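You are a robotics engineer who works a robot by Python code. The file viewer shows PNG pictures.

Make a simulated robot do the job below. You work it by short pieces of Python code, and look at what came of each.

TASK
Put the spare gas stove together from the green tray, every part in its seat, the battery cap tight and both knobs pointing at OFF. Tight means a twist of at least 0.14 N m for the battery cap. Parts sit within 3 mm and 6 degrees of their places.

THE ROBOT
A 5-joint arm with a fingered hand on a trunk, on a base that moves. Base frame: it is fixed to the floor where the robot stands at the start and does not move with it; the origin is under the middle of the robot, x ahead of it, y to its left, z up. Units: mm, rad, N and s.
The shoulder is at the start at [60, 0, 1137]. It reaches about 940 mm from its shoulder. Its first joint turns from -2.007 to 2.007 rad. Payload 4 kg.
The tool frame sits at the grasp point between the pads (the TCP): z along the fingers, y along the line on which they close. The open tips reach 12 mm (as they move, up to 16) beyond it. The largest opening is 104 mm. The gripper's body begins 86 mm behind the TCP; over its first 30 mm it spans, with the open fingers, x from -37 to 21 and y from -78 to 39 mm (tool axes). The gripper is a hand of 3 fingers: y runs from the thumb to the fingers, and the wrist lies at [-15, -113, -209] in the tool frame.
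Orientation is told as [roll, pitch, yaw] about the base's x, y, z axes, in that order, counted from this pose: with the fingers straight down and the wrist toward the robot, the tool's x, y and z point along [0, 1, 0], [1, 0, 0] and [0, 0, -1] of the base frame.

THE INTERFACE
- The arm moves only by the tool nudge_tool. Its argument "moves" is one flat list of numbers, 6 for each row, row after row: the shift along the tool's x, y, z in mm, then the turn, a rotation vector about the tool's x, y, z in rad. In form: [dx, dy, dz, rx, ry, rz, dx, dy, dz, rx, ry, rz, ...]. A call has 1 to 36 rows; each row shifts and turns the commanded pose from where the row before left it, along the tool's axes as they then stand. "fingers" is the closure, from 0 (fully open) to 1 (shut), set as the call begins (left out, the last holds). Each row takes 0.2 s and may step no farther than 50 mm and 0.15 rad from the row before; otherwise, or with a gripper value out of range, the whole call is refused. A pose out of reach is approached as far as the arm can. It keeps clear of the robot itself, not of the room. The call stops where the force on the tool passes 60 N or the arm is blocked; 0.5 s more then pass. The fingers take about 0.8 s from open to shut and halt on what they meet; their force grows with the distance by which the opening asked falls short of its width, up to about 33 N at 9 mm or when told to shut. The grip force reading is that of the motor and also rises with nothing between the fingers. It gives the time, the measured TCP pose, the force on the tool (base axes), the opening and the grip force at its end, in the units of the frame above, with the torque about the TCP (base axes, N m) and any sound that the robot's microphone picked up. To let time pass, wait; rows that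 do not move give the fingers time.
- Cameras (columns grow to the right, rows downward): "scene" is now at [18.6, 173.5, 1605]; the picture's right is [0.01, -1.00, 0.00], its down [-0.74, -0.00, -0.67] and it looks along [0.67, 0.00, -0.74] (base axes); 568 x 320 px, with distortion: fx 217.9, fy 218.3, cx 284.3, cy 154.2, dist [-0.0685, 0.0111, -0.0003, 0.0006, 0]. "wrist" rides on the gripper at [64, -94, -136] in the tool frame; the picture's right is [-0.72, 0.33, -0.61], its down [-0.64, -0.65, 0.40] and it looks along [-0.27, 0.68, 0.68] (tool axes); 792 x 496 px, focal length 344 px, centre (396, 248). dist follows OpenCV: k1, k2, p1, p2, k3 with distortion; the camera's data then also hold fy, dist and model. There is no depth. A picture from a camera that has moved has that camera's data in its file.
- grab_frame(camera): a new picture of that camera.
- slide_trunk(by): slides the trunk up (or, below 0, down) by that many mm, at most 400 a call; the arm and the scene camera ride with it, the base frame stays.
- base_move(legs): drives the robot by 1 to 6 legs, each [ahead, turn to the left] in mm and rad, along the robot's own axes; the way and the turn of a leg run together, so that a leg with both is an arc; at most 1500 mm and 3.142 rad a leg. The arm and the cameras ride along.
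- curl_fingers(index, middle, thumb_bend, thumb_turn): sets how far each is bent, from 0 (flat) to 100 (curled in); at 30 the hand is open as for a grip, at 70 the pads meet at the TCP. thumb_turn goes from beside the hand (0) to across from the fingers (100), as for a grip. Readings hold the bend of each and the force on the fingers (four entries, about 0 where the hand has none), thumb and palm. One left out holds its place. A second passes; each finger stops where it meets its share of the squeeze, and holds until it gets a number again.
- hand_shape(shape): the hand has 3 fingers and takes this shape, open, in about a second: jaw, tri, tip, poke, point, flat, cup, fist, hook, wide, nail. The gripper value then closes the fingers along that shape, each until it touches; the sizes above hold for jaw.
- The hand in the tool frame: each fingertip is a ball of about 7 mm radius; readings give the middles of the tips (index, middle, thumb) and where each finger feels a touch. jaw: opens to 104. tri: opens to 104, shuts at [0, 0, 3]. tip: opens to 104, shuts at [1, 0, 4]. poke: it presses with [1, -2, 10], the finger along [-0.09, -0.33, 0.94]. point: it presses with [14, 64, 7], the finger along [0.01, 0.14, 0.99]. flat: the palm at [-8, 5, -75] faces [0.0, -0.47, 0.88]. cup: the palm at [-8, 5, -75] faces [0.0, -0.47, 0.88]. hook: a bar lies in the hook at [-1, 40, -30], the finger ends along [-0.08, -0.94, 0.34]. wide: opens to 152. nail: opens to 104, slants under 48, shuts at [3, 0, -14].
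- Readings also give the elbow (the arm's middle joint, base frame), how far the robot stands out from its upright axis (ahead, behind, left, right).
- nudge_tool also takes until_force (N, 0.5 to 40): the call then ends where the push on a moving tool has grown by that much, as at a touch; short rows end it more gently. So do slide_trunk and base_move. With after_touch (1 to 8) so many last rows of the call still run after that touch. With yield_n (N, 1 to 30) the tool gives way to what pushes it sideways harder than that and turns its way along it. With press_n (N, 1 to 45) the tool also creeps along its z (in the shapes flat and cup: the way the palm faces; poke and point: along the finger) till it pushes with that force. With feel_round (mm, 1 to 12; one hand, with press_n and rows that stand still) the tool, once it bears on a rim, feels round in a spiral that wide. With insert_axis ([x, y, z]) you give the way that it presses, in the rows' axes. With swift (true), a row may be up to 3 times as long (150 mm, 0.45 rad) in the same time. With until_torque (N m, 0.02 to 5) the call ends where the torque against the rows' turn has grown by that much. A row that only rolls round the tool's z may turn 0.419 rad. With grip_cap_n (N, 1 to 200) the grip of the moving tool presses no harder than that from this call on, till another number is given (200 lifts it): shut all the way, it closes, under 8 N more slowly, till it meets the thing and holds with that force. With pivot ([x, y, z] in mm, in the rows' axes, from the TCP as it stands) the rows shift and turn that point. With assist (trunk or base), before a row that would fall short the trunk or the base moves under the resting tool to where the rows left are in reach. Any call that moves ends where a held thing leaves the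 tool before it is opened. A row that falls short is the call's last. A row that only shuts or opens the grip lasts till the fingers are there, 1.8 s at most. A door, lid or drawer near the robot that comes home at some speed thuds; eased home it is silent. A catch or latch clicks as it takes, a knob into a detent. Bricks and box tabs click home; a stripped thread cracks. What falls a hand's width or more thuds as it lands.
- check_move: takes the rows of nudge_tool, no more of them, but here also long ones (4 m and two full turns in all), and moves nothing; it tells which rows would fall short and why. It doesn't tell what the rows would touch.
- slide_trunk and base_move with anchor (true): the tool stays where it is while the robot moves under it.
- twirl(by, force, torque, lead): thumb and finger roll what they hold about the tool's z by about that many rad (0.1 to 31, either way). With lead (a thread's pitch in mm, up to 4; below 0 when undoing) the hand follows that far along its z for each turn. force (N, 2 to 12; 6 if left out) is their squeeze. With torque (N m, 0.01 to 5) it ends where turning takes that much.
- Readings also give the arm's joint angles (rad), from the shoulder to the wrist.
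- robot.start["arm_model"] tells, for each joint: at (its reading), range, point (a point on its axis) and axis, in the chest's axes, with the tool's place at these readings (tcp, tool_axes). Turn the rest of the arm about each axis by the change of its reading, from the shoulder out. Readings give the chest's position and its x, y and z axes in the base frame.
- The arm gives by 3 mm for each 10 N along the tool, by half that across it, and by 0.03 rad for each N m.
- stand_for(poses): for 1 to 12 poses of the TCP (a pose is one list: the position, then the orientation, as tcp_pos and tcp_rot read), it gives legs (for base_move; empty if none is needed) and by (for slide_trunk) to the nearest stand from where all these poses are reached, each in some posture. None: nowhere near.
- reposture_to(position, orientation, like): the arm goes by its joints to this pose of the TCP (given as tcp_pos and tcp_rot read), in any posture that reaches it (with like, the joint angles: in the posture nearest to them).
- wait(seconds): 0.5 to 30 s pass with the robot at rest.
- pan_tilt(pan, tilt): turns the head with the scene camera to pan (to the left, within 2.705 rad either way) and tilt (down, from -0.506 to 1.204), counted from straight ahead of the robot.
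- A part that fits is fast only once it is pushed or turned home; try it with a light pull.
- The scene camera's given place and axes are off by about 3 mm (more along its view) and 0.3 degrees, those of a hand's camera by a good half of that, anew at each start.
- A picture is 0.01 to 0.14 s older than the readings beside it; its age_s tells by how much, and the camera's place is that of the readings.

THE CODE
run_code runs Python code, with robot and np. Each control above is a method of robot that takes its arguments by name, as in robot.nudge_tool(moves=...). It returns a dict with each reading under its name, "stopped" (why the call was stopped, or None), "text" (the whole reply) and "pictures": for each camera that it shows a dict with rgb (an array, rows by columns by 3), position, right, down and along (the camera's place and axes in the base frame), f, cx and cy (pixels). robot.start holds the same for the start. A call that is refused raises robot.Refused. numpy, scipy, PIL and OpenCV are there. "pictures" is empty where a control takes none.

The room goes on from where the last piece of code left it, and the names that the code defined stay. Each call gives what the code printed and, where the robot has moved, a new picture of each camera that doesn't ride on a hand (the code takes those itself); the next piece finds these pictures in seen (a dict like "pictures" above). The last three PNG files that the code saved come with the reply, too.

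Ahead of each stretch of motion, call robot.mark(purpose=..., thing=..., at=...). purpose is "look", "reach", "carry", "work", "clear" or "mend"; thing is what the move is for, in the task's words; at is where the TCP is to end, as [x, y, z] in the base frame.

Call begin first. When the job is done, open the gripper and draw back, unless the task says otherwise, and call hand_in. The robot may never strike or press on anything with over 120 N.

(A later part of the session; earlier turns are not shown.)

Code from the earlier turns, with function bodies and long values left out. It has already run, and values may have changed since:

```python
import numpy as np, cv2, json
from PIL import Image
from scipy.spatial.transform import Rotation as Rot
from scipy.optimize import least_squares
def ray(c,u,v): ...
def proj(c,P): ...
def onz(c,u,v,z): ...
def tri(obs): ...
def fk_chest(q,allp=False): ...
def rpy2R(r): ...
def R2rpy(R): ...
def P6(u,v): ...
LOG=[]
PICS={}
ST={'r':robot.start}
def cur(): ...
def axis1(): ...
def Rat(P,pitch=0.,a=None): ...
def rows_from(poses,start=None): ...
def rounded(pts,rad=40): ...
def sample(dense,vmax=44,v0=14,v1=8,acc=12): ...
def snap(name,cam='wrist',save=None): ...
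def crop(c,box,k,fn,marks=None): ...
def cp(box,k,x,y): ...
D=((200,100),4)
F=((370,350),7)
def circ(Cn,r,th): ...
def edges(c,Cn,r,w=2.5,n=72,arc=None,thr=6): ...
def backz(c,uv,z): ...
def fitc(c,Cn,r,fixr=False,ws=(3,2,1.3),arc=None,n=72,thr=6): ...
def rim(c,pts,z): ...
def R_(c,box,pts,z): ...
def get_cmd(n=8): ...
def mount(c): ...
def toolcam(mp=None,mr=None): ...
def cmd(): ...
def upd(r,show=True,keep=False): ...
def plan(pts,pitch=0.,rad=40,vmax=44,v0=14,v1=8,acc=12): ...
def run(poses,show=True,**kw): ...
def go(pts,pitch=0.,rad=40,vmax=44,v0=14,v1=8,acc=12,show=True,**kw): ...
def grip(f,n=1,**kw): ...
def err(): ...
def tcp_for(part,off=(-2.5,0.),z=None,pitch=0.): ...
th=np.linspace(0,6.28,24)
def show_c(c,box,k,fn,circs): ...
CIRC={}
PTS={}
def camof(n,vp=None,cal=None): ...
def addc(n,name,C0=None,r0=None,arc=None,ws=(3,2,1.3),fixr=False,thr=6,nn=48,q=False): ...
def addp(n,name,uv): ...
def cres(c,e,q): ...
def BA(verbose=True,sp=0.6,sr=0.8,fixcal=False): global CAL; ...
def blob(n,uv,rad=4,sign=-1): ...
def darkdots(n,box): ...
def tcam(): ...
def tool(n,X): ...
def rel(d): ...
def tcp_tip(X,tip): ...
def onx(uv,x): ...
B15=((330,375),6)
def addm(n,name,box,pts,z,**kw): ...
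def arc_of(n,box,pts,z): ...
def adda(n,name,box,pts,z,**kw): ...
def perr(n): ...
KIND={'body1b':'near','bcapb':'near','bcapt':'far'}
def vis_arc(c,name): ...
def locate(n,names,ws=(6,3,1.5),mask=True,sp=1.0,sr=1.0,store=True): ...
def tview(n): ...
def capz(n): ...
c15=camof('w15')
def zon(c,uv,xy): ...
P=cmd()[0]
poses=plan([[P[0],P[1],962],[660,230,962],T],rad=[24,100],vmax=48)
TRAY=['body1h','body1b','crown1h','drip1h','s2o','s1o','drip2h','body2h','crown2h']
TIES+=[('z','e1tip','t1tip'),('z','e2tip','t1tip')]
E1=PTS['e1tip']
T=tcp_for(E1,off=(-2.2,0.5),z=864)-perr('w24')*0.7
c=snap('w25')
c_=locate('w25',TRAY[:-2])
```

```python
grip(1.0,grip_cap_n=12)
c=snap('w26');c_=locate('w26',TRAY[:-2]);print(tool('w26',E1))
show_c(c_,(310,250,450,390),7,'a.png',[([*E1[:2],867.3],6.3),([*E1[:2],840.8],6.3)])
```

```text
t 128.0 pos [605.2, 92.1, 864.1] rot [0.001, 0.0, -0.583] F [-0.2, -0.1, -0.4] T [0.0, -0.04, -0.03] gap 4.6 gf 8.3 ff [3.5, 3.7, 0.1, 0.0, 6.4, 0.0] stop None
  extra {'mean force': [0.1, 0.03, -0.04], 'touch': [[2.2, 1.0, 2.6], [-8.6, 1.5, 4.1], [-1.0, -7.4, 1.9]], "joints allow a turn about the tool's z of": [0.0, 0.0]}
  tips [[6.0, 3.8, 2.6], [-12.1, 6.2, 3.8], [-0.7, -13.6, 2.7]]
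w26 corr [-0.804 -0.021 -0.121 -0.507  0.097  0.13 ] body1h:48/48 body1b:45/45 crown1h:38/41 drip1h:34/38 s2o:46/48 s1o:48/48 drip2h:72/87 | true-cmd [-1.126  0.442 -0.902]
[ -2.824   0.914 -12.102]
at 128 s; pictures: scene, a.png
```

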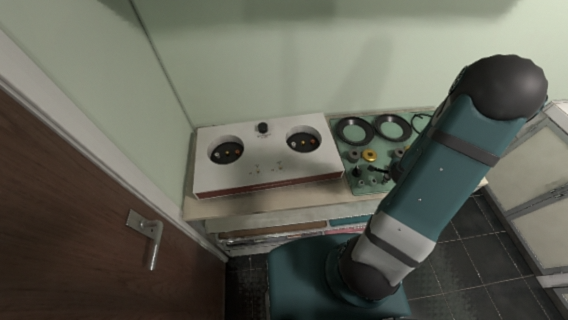

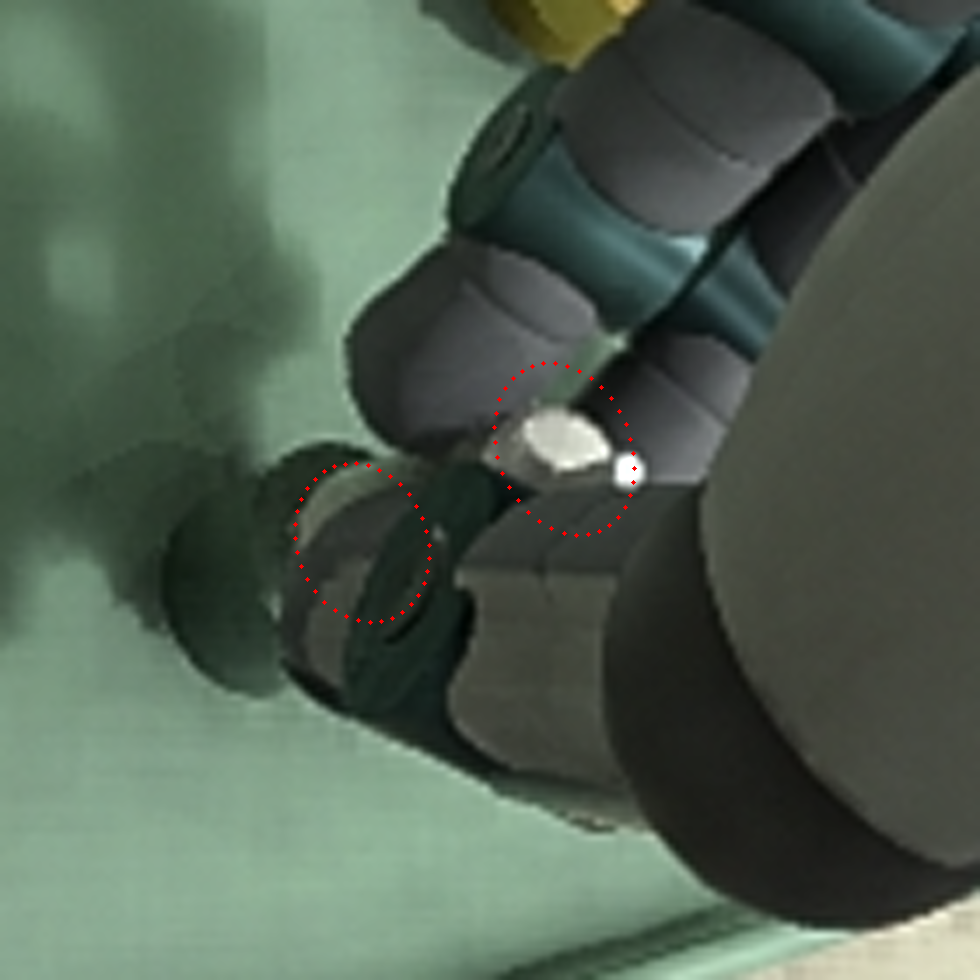

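```python
AX=np.array([0,0.6018,0.7986]);WR=np.array([-15,-113,-209.])
def Rgen(P,pitch=0.,roll=0.,a=None):
    a=axis1() if a is None else a
    R0=rpy2R([0,pitch,0])@Rot.from_rotvec(AX*roll).as_matrix();w_=R0@WR
    d=np.array(P[:2])-a[:2];yaw=np.arctan2(d[1],d[0])-np.arcsin(-w_[1]/np.linalg.norm(d))
    return Rot.from_euler('z',yaw).as_matrix()@R0
def pr_for(v):
    v=np.array(v,float);v/=np.linalg.norm(v)
    return least_squares(lambda x:(rpy2R([0,x[0],0])@Rot.from_rotvec(AX*x[1]).as_matrix()@v)[:2],[0,0]).x
def pr_of(R): return pr_for(R.T@[0,0,-1.])
AXIS=np.mean([np.array(l['chest position'])+np.array(l['chest axes']).T@[60,0,0] for l in LOG[5:]],0);print(AXIS)
def axis1(): return AXIS
def plan(pts,pr=(0,0),rad=40,vmax=44,v0=14,v1=8,acc=12,span=(0,1)):
    P,R=cmd();p0=pr_of(R);pr=np.array([pr,0] if np.isscalar(pr) else pr,float)
    Ps=sample(rounded([P]+list(pts),rad),vmax,v0,v1,acc);n=len(Ps)
    fr=lambda i:np.clip(((i+1)/n-span[0])/(span[1]-span[0]),0,1)
    return [(Q,Rgen(Q,*(p0+(pr-p0)*fr(i)))) for i,Q in enumerate(Ps)]
def go(pts,pr=(0,0),rad=40,vmax=44,v0=14,v1=8,acc=12,span=(0,1),show=True,**kw):
    return run(plan(pts,pr,rad,vmax,v0,v1,acc,span),show,**kw)
def tcp_pt(X,pt,pr=(0,0)):
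    P=np.array(X,float)
    for _ in range(4): P=np.array(X,float)-Rgen(P,*pr)@np.array(pt,float)
    return P
def ont(n,uv,z):
    o,d=ray(tcam(),*uv);return o+d*(z-o[2])/d[2]
Q_=((310,250),7)
print('tip before',ont('w25',cp(*Q_,640,418),-11.65),'after',ont('w26',cp(*Q_,629,469),-12.1))
c1=camof('w1');addc('w1','whL',*R_(c1,D,[(224,230),(252,207),(285,240),(256,260)],868.4),ws=(1.5,1.2));print(CIRC['wellL'],CIRC['cuL'])
WL=CIRC['whL'][:3]
pr=pr_for([0,0.08,1]);print(pr)
T=tcp_pt(WL+[0,0,12],[-2.8,0.9,39],pr)
robot.mark(purpose="carry",thing="white electrode",at=[float(T[0]),float(T[1]),892])
P=cmd()[0]
go([[P[0],P[1],975],[650,420,980],[T[0],T[1],975],T],pr=pr,rad=[50,100,28],vmax=48,v0=8,span=(0.2,0.8))
c=snap('w27',save='w.png');crop(c,(290,260,430,400),8,'a.png')
```

```text
[ 253.776  304.445 1136.678]
tip before [ -3.073   0.76  -11.65 ] after [ -3.523  -3.547 -12.1  ]
w1 whL [686.754 765.772 868.4  ] 8.26 45 0.05
[695.337 724.449 895.348  75.018] [704.472 683.45  868.464   8.065]
[ 0.08 -0.  ]
t 132.7 pos [684.5, 771.0, 920.4] rot [0.003, 0.078, 0.796] F [0.2, -0.4, -0.5] T [0.0, 0.02, -0.01] gap 1.3 gf 12.5 ff [4.8, 8.1, 0.0, 0.0, 9.9, 0.0] stop None
  extra {'touch': [[0.5, 0.4, 2.8], [-9.5, 3.0, 4.5], [-1.2, -6.3, 2.3]], "joints allow a turn about the tool's z of": [0.0, 0.0]}
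at 133 s; pictures: scene, w.png, a.png
```

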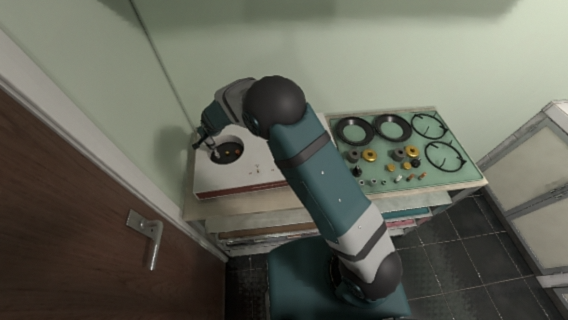

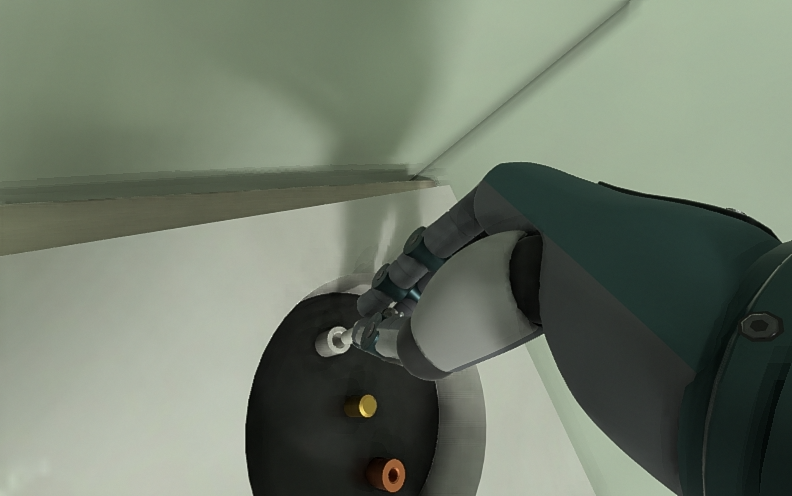

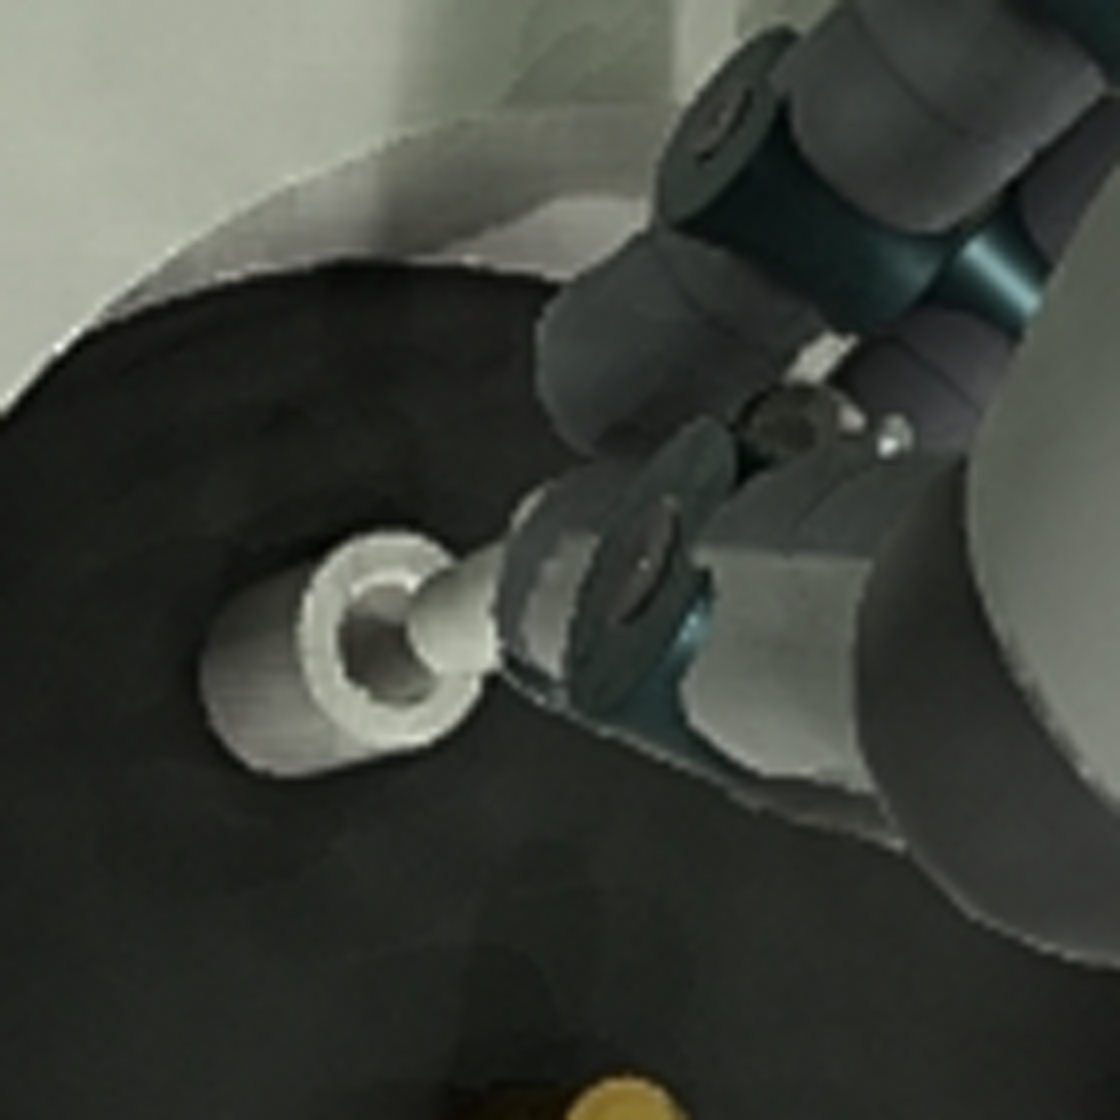

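```python
S_=((290,260),8)
c_=locate('w27',['wellL','cuL','whL'],mask=False)
addc('w1','jetL',*R_(c1,D,[(326,349),(347,330),(369,353),(348,371)],868),ws=(1.5,1.2))
addc('w27','jetL',ws=(3,1.5))
addc('w1','floorL',*R_(c1,D,[(92,217),(220,172),(400,235),(500,340),(541,440),(528,530)],848),arc=arc_of('w1',D,[(220,172),(400,235),(500,340),(541,440)],848),ws=(2,1.5));KIND['floorL']='far'
addc('w27','floorL',arc=(-0.9,0.2),ws=(5,2,1.5));addc('w8','floorL',arc=(-0.6,0.7),ws=(6,3,1.5))
TIES+=[('xy','floorL','wellL'),('xy','jetL','wellL'),('z','whL','cuL')]
BA(verbose=['wellL','floorL','cuL','whL','jetL','w27'],sp=1.0,sr=1.0)
c_=camof('w27');tc=tview('w27')
print('tip',ont('w27',cp(*S_,893,436),-12.1))
pts=[(428,582),(409,622),(425,660),(465,675)]
for z in(36,38,39):print(z,R_(tc,S_,pts,z))
print('socket in tool',tool('w27',CIRC['whL'][:3]))
print('hole',R_(c_,S_,[(338,645),(372,585),(405,706),(435,680)],868.4),R_(c_,S_,[(332,630),(385,570),(395,712)],868.4))
crop(PICS['w27'],(320,318,364,362),24,'a.png')
```

```text
w27 corr [-0.332 -0.534  0.773  0.049  0.296 -0.485] wellL:44/45 cuL:48/48 whL:42/45 | true-cmd [-2.127  1.155  1.825]
w1 jetL [697.562 725.862 868.   ] 6.3 48 0.09
w27 jetL [697.179 724.13  868.   ] 6.19 48 0.05
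w1 floorL [696.64  725.977 848.   ] 75.36 48 0.09
w27 floorL [697.319 724.194 848.   ] 75.03 39 0.13
w8 floorL [695.311 725.849 848.   ] 75.51 47 0.06
cal [-1.874 -1.398  1.481  5.661  2.532  0.668 -0.321] [0.655 0.892 0.998 1.1   0.957 1.065 0.259] rms 0.3475302646002931
w27 [-0.294 -0.444  0.588 -0.12   0.364 -0.14 ]
wellL [695.451 724.531 895.129  75.045] [1.043 0.802 1.258]
cuL [704.592 683.536 868.169   8.072] [1.029 0.744 1.308]
whL [686.759 765.766 868.178   8.223] [1.066 0.877 1.312]
jetL [695.5   724.575 870.666   6.115] [1.047 0.804 1.315]
floorL [695.439 724.6   850.224  74.745] [1.048 0.805 1.356]
tip [ -3.887  -1.792 -12.1  ]
36 (array([-2.608, -2.885, 36.   ]), np.float64(3.5536715510101136))
38 (array([-3.37, -1.8 , 38.  ]), np.float64(3.5953268943084193))
39 (array([-3.751, -1.258, 39.   ]), np.float64(3.6161545659575807))
socket in tool [-5.343  2.502 52.76 ]
hole (array([686.124, 765.399, 868.4  ]), np.float64(4.626801852593617)) (array([686.455, 765.611, 868.4  ]), np.float64(5.356609196631296))
at 133 s; pictures: a.png
```

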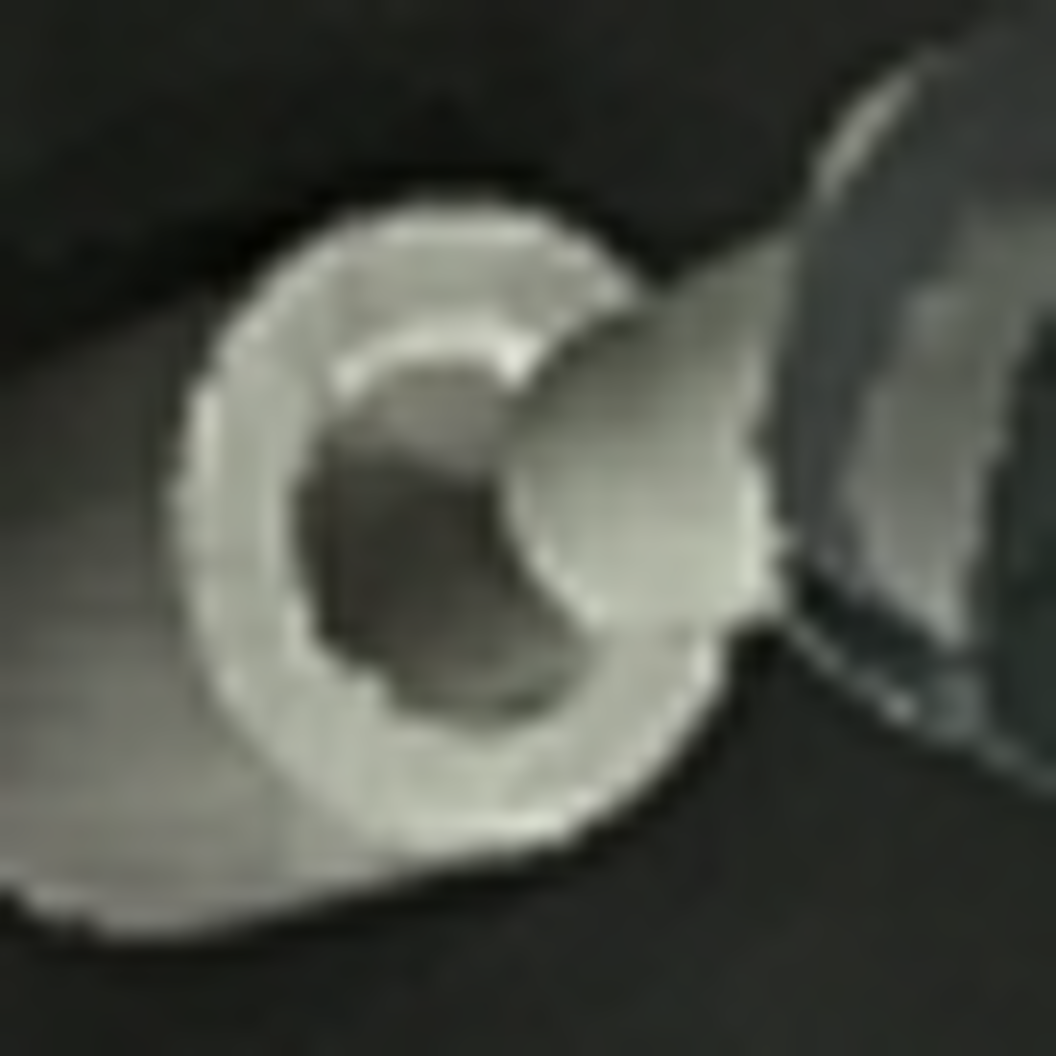

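```python
def world(n,pt):
    P,R=camof(n)['tcp'];return P+R@np.array(pt,float)
def aim(n,pt,X,pr=(0,0),gain=1.0):
    # command that brings tool point pt to X, allowing for the tracking error seen in view n
    P,R=PICS[n]['rd']['cmd'] if PICS[n]['rd'].get('cmd') is not None else cmd()
    e=world(n,pt)-(P+R@np.array(pt,float));return tcp_pt(np.array(X)-gain*e,pt,pr)
PIN=[-3.55,-1.5,38.5];WL=CIRC['whL'][:3]
pr=pr_for([0.35,0.3,50.6]);print(pr)
T=aim('w27',PIN,WL+[0,0,4],pr,0.7)
go([T],pr=pr,vmax=4,v0=3,v1=2)
c=snap('w28');c_=locate('w28',['wellL','cuL','whL','jetL'],mask=False)
print('pin-socket',world('w28',PIN)-WL)
crop(PICS['w28'],(320,318,364,362),24,'a.png',proj(c_,circ(world('w28',PIN),3.6,th)))
```

```text
[ 0.006 -0.012]
t 133.7 pos [685.7, 769.4, 910.1] rot [-0.003, 0.006, 0.802] F [0.7, 0.1, -0.2] T [-0.01, 0.02, 0.02] gap 1.3 gf 11.9 ff [4.8, 8.5, 0.0, 0.1, 10.4, 0.1] stop None
  extra {'touch': [[1.3, 0.6, 2.9], [-9.3, 3.2, 3.7], [-0.7, -6.6, 2.0]], "joints allow a turn about the tool's z of": [0.0, 0.0]}
w28 corr [ 0.441  0.519  0.432 -0.366 -0.062  0.494] wellL:41/41 cuL:31/31 whL:38/45 jetL:47/48 | true-cmd [-0.563  1.224  1.025]
pin-socket [0.817 0.347 3.876]
at 134 s; pictures: scene, a.png
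```

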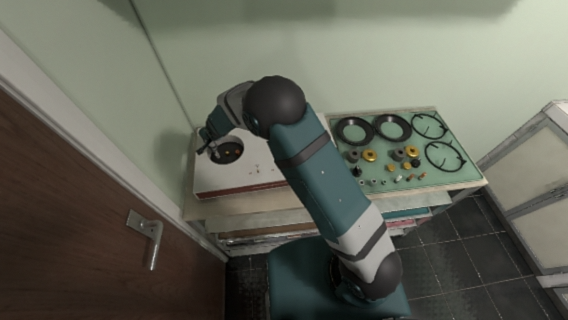

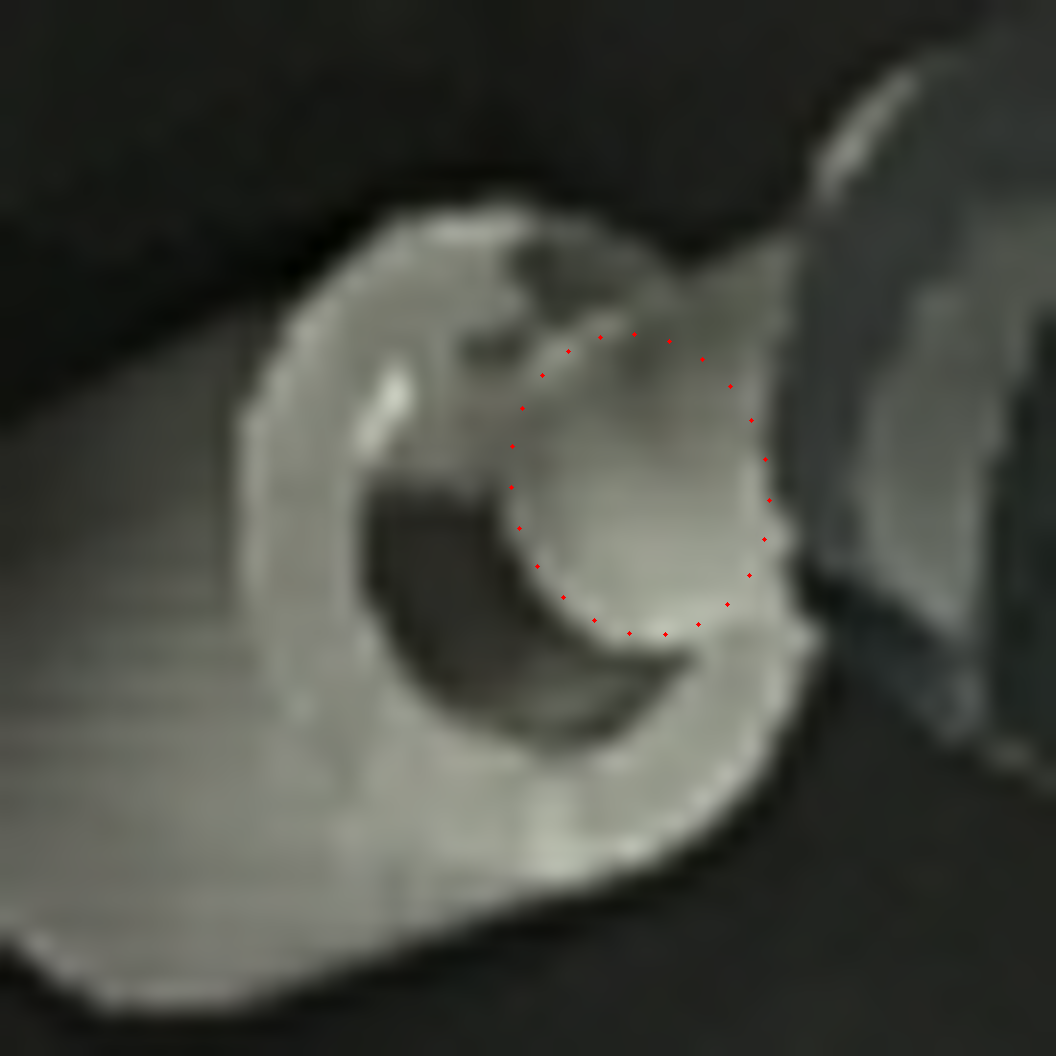

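```python
P=rel([-0.7,-0.3,0])
go([P+[0,0,-1.5],P+[0,0,-24]],pr=pr,rad=1,vmax=3,v0=2,v1=2,acc=1,until_force=4)
c=snap('w29');c_=locate('w29',['wellL','cuL','jetL'],mask=False)
print('pin-socket',world('w29',PIN)-WL)
crop(PICS['w29'],(290,260,430,400),8,'a.png')
```

```text
t 135.9 pos [684.8, 768.9, 890.9] rot [-0.003, 0.006, 0.802] F [-1.8, 0.6, 1.2] T [0.02, -0.04, 0.03] gap 1.9 gf 11.7 ff [6.2, 9.6, 0.1, 0.1, 10.9, 0.0] stop stopped in row 9: the force on the tool changed by as much as was asked; the commanded pose now lies on the row's line, as far along as the tool got
  extra {'touch': [[0.7, 0.4, 3.1], [-9.6, 2.6, 4.9], [-3.2, -5.9, 2.7]], "joints allow a turn about the tool's z of": [0.0, 0.0], 'heard': 'snap', 'stopped in row 9': "the force on the tool changed by as much as was asked; the commanded pose now lies on the row's line, as far along as the tool got"}
w29 corr [-0.09   0.54   0.634 -0.614 -0.375  0.542] wellL:39/43 cuL:29/29 jetL:48/48 | true-cmd None
pin-socket [ -0.602  -0.141 -15.121]
at 136 s; pictures: scene, a.png
```

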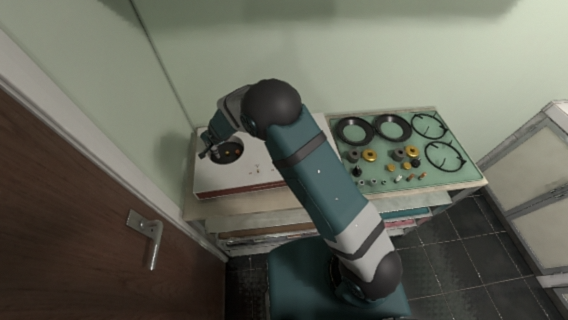

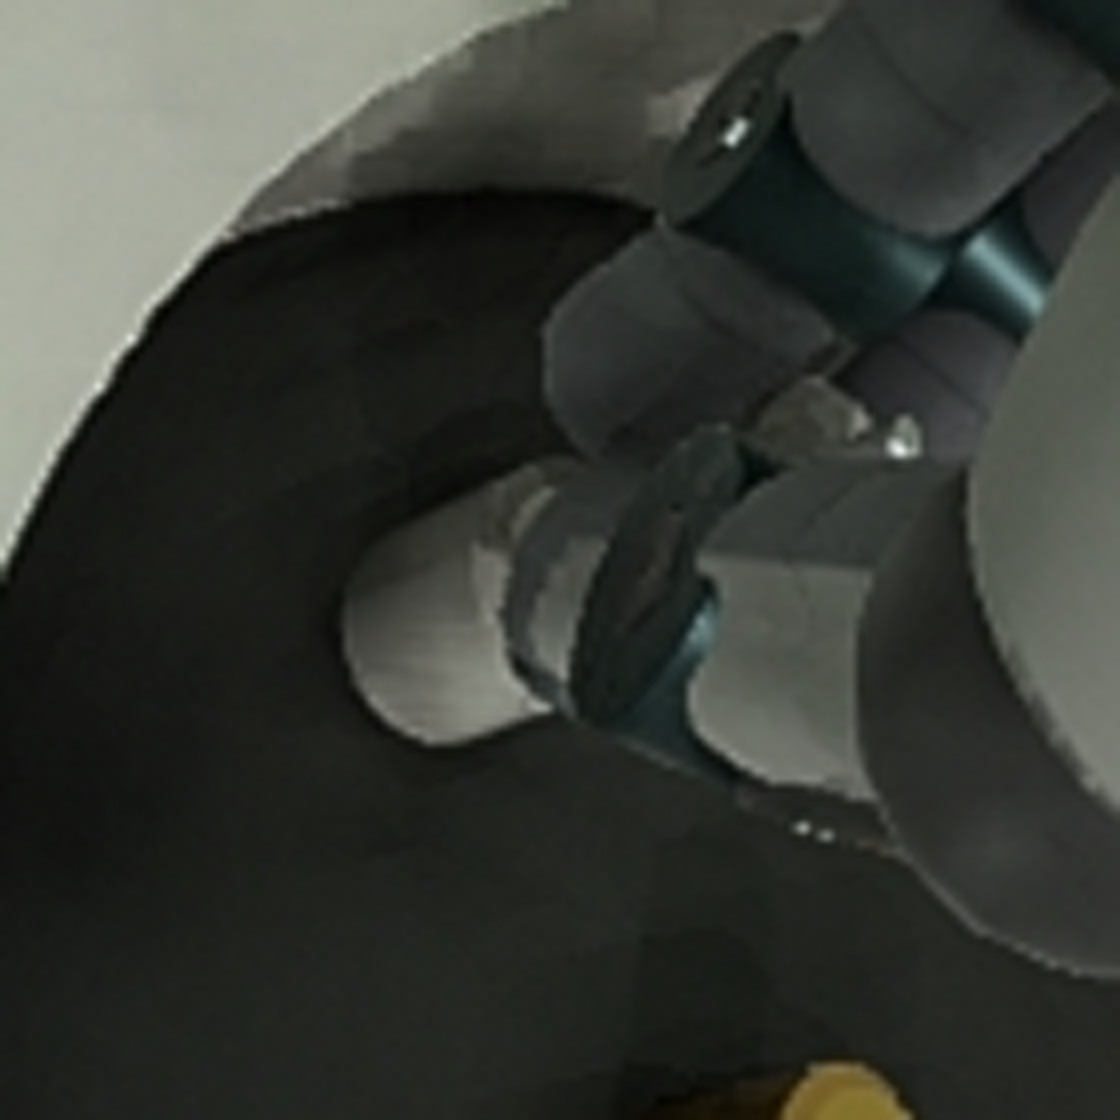

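```python
def mark(p,t,X): robot.mark(purpose=p,thing=t,at=[round(float(x),1) for x in X])
def leave_to(T,thing,prev,f,zs=950,hold=2,pr=(0,0),via=None,f2=None):
    P,R=cmd();mark('clear',prev,[P[0],P[1],zs])
    run([(P,R)]*1,fingers=f,show=False)
    mark('reach',thing,T)
    pts=[[P[0],P[1],zs]]+([] if via is None else via)+[[T[0],T[1],zs],T]
    rad=[max(8,min(40,zs-P[2]-22))]+([] if via is None else [80]*len(via))+[max(8,min(55,zs-T[2]-35))]
    return go(pts,pr=pr,rad=rad,vmax=48,v0=10,v1=6,**({} if f2 is None else dict(fingers=f2)))
T1=PTS['t1tip']
leave_to(tcp_for(T1,off=(-2.6,0.8),z=864),'copper probe','white electrode',0.73)
c=snap('w30',save='w.png');c_=locate('w30',TRAY);print(tool('w30',T1),ST['r']['fingertips'])
show_c(c_,(310,250,450,390),7,'a.png',[([*T1[:2],867],6.3),([*T1[:2],824.5],8)])
```

```text
t 142.3 pos [621.1, -13.5, 863.7] rot [-0.004, 0.001, -0.739] F [0.0, -0.2, -0.4] T [0.01, -0.01, 0.02] gap 30.3 gf 0.0 ff [0.0, 0.0, 0.0, 0.0, 0.0, 0.1] stop None
  extra {"joints allow a turn about the tool's z of": [0.0, 0.0]}
w30 corr [ 0.149  0.864  0.14   1.616 -0.178 -1.424] crown1h:20/23 drip2h:34/46 body2h:48/48 crown2h:42/48 | true-cmd [-0.334 -0.67  -0.16 ]
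[ -1.913   0.568 -12.215] [[6.4, 21.6, 4.1], [-11.2, 21.5, 4.0], [0.2, -21.9, 2.8]]
at 142 s; pictures: scene, w.png, a.png
```

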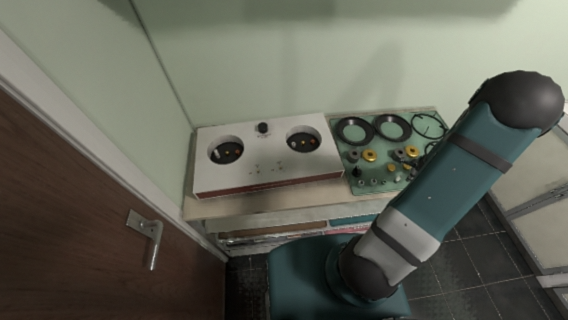

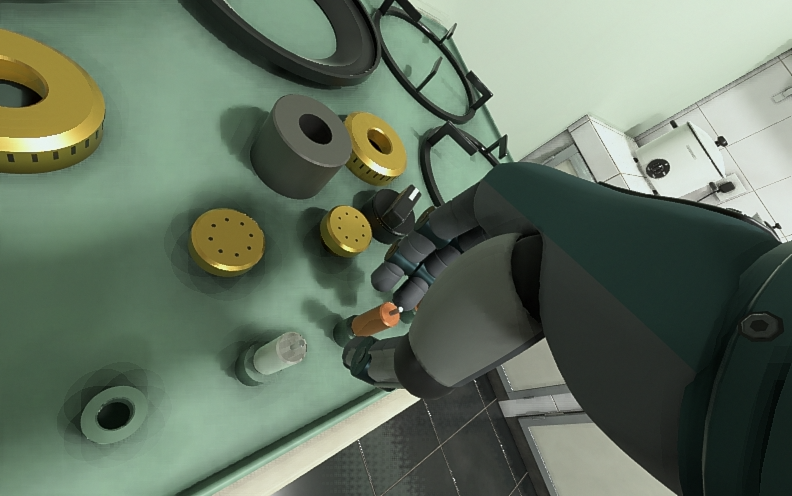

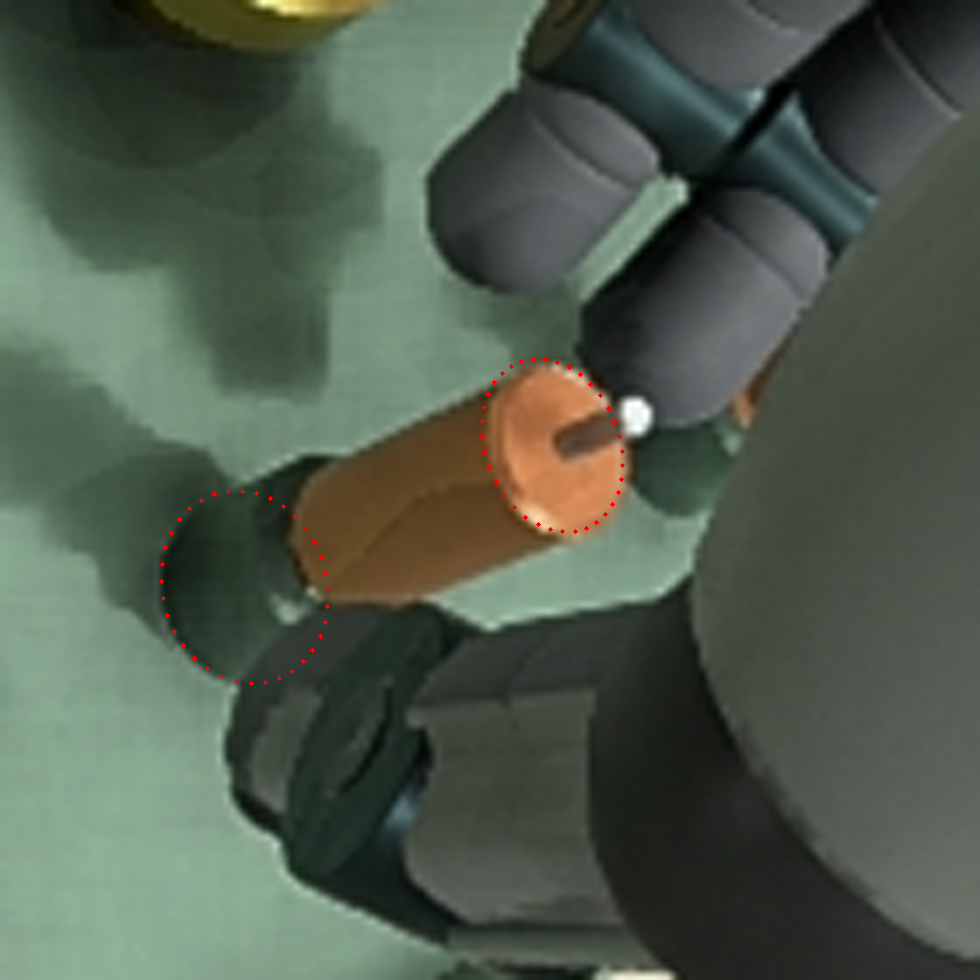

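```python
grip(1.0,grip_cap_n=12)
c=snap('w31');c_=locate('w31',TRAY);print(tool('w31',T1))
show_c(c_,(310,250,450,390),7,'a.png',[([*T1[:2],867],6.3)])
```

```text
t 144.2 pos [621.3, -13.6, 864.2] rot [-0.004, -0.001, -0.739] F [0.2, 0.0, 0.4] T [-0.02, 0.02, 0.03] gap 0.2 gf 8.8 ff [0.0, 5.2, 0.0, 0.0, 7.3, 0.0] stop None
  extra {'mean force': [0.03, -0.2, 0.24], 'touch': [None, [-8.1, 4.0, 4.6], [-1.3, -6.3, 3.2]], "joints allow a turn about the tool's z of": [0.0, 0.0]}
  tips [[6.2, -2.8, 3.1], [-11.0, 8.1, 4.5], [0.1, -11.1, 2.9]]
w31 corr [ 0.241  0.693 -0.149  3.292 -0.094 -0.865] crown1h:21/24 drip2h:36/48 body2h:48/48 crown2h:41/48 | true-cmd [-0.042 -0.941  0.051]
[ -1.896   0.179 -12.006]
at 144 s; pictures: scene, a.png
```

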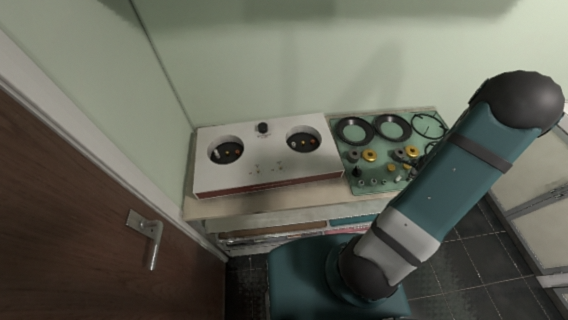

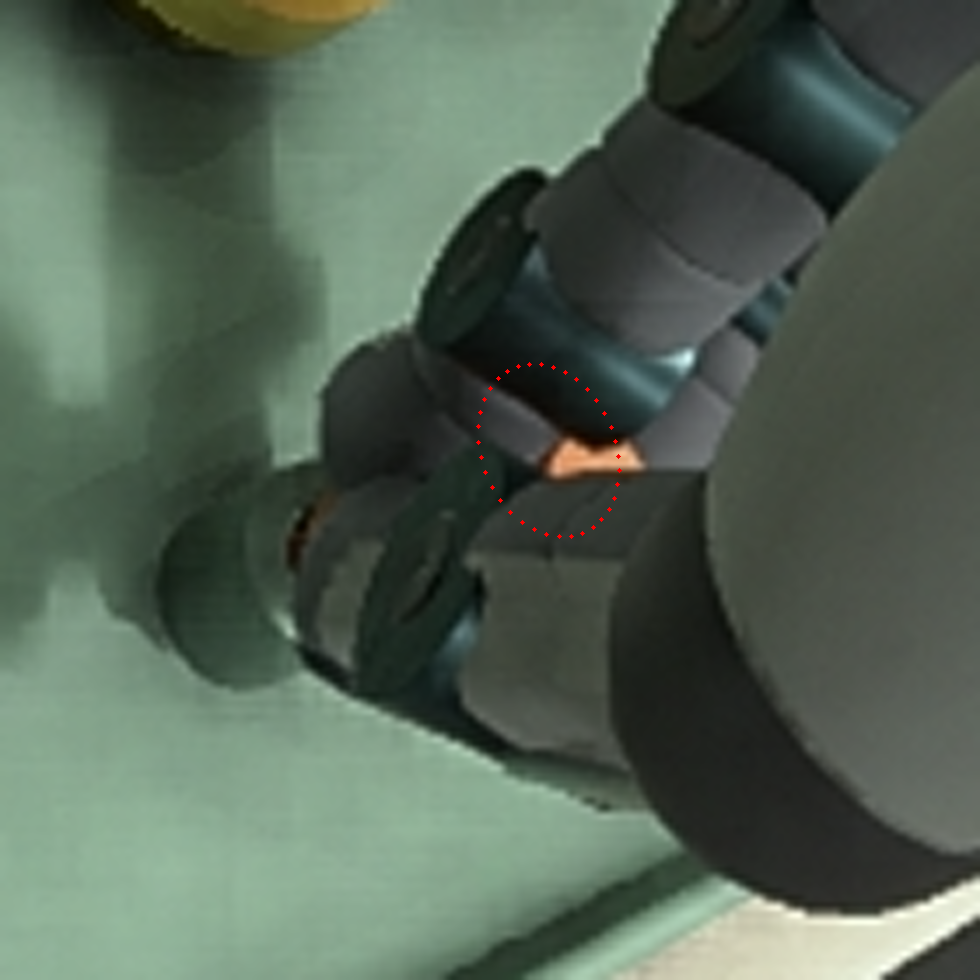

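```python
mark('carry','copper probe',[704,684,892])
go([rel([0,0,9])],vmax=4,v0=3,v1=3)
c=snap('w32');c_=locate('w32',TRAY);print(tool('w32',T1),ST['r']['fingertips'])
crop(c,(310,250,450,390),7,'a.png')
```

```text
t 145.3 pos [620.9, -12.3, 873.0] rot [-0.004, -0.001, -0.739] F [-0.6, -0.1, -1.2] T [-0.02, 0.0, 0.0] gap 0.3 gf 8.6 ff [0.0, 7.3, 0.0, 0.1, 10.1, 0.0] stop None
  extra {'touch': [None, [-8.7, 3.6, 5.3], [-0.7, -5.6, 3.1]], "joints allow a turn about the tool's z of": [0.0, 0.0]}
w32 corr [ 0.22  -0.137 -0.569  3.379  0.006 -0.893] crown1h:25/26 drip2h:45/51 body2h:48/48 crown2h:40/48 | true-cmd [-0.463 -0.471 -0.569]
[-1.947  0.816 -3.626] [[7.3, -0.5, 3.3], [-12.4, 8.0, 5.1], [0.7, -10.9, 2.4]]
at 145 s; pictures: scene, a.png
```

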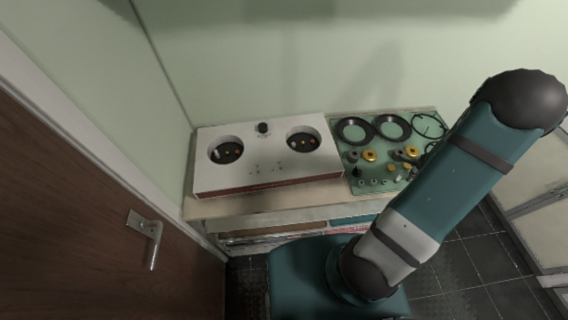

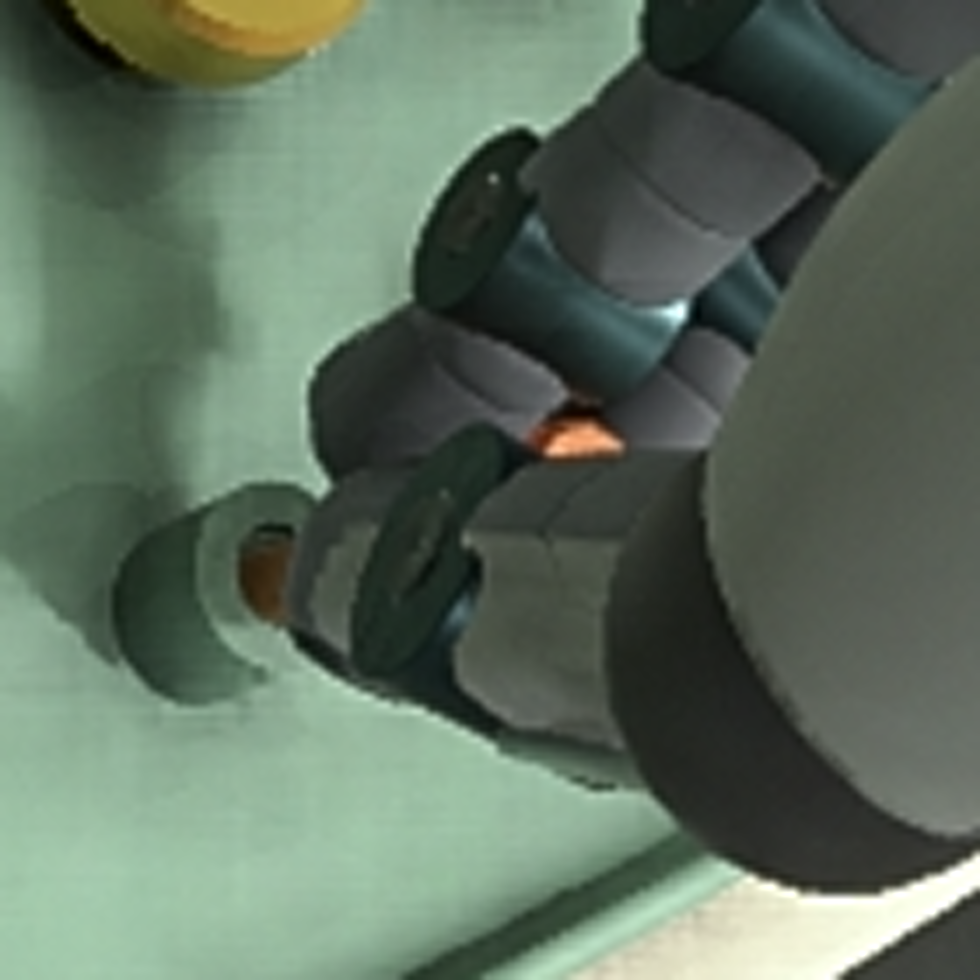

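```python
def carry(T,pr=(0,0),zs=975,via=None,up=None,**kw):
    P=cmd()[0]
    pts=[[P[0],P[1],zs]]+([] if via is None else via)+[[T[0],T[1],zs],T]
    rad=[min(50,(zs-P[2])*0.5)]+([] if via is None else [80]*len(via))+[min(40,(zs-T[2])*0.5)]
    return go(pts,pr=pr,rad=rad,vmax=48,v0=8,v1=5,span=(0.2,0.8),**kw)
CL=CIRC['cuL'][:3]
carry(tcp_pt(CL+[0,0,9],[-3.5,-1,38.8]))
c=snap('w33',save='w.png');c_=locate('w33',['wellL','cuL','jetL','floorL'],mask=False);crop(c,(310,270,430,390),9,'a.png');print(ST['r']['fingertips'],tool('w33',CL))
```

```text
t 150.2 pos [702.5, 686.9, 916.4] rot [0.0, -0.001, 0.681] F [0.6, -0.2, 0.6] T [0.02, 0.01, 0.02] gap 0.2 gf 8.5 ff [0.1, 8.1, 0.0, 0.0, 9.7, 0.0] stop None
  extra {'touch': [None, [-7.4, 2.9, 4.6], [-1.7, -7.6, 4.3]], "joints allow a turn about the tool's z of": [0.0, 0.0]}
w33 corr [ 0.562  0.046  1.036 -1.73   0.84   0.055] wellL:72/76 cuL:43/44 jetL:48/48 floorL:58/68 | true-cmd [-0.108  0.06   1.467]
[[6.0, -1.6, 1.6], [-11.1, 7.4, 5.0], [0.0, -12.6, 3.3]] [-3.573 -0.922 49.271]
at 150 s; pictures: scene, w.png, a.png
```

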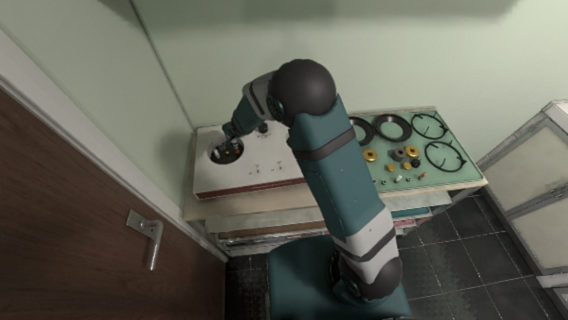

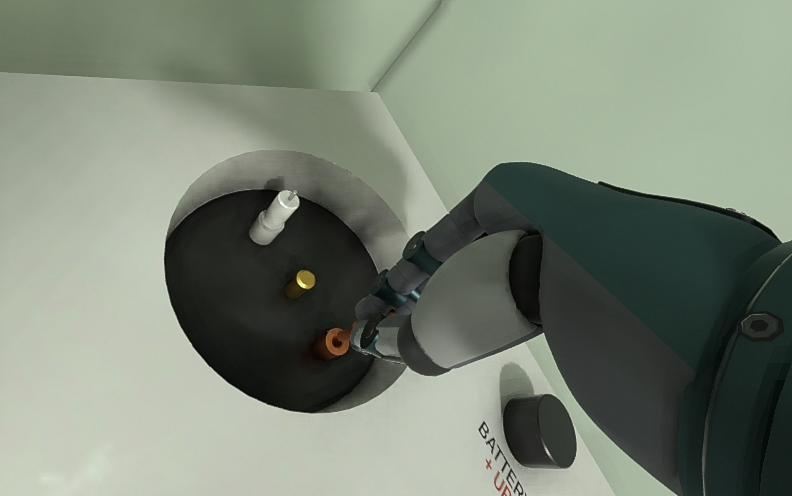

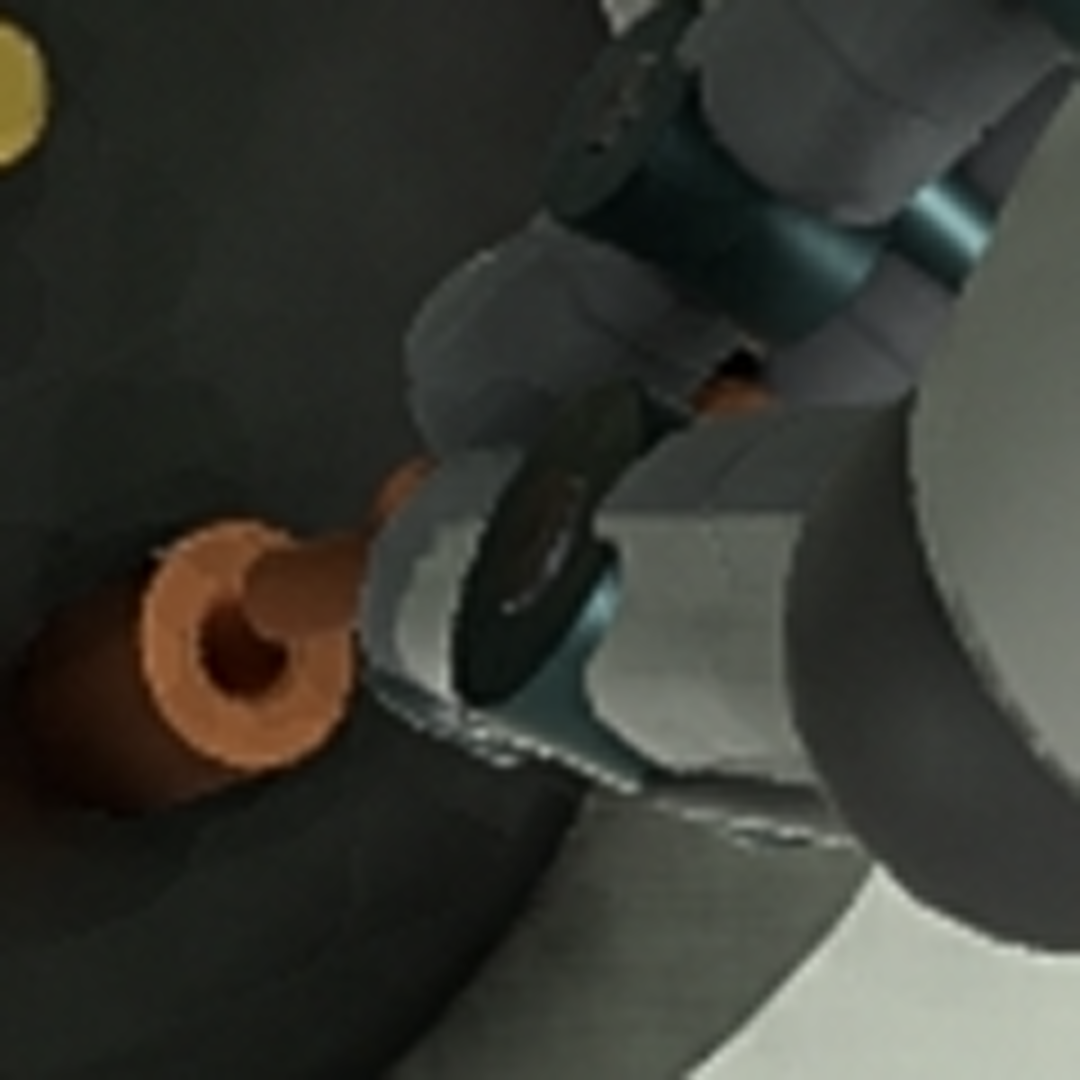

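```python
W_=((310,270),9);tc=tview('w33')
def fitpts(c,box,pts,z,r,x0=(0,0)):
    Q=backz(c,np.array([cp(*box,*p) for p in pts]),z)[:,:2]
    o=least_squares(lambda x:np.linalg.norm(Q-x,axis=1)-r,x0);return np.r_[o.x,z],np.abs(o.fun).max()
pts=[(265,552),(244,595),(255,625),(285,640)]
print(R_(tc,W_,pts,38.8),fitpts(tc,W_,pts,38.8,3.0,(-3,0)))
print('body bottom',fitpts(tc,W_,[(374,515),(385,480),(415,457)],23.2,6.2,(-4,-2)))
print('body top',fitpts(tc,W_,[(700,392),(735,375),(772,398)],-3,6.0,(-5,-3)))
print('hole',R_(c_,W_,[(200,645),(240,697),(287,660),(232,602)],868.2))
crop(PICS['w33'],(320,312,368,360),22,'a.png');crop(PICS['w33'],(372,298,412,328),26,'b.png')
```

```text
(array([-0.257, -2.265, 38.8  ]), np.float64(2.9065081222839937)) (array([-0.343, -2.181, 38.8  ]), np.float64(0.0831756030902131))
body bottom (array([-3.281, -1.268, 23.2  ]), np.float64(0.12718809683439058))
body top (array([-6.348, -2.809, -3.   ]), np.float64(0.35963169582255805))
hole (array([703.995, 683.31 , 868.2  ]), np.float64(3.241014954385177))
at 150 s; pictures: a.png, b.png
```

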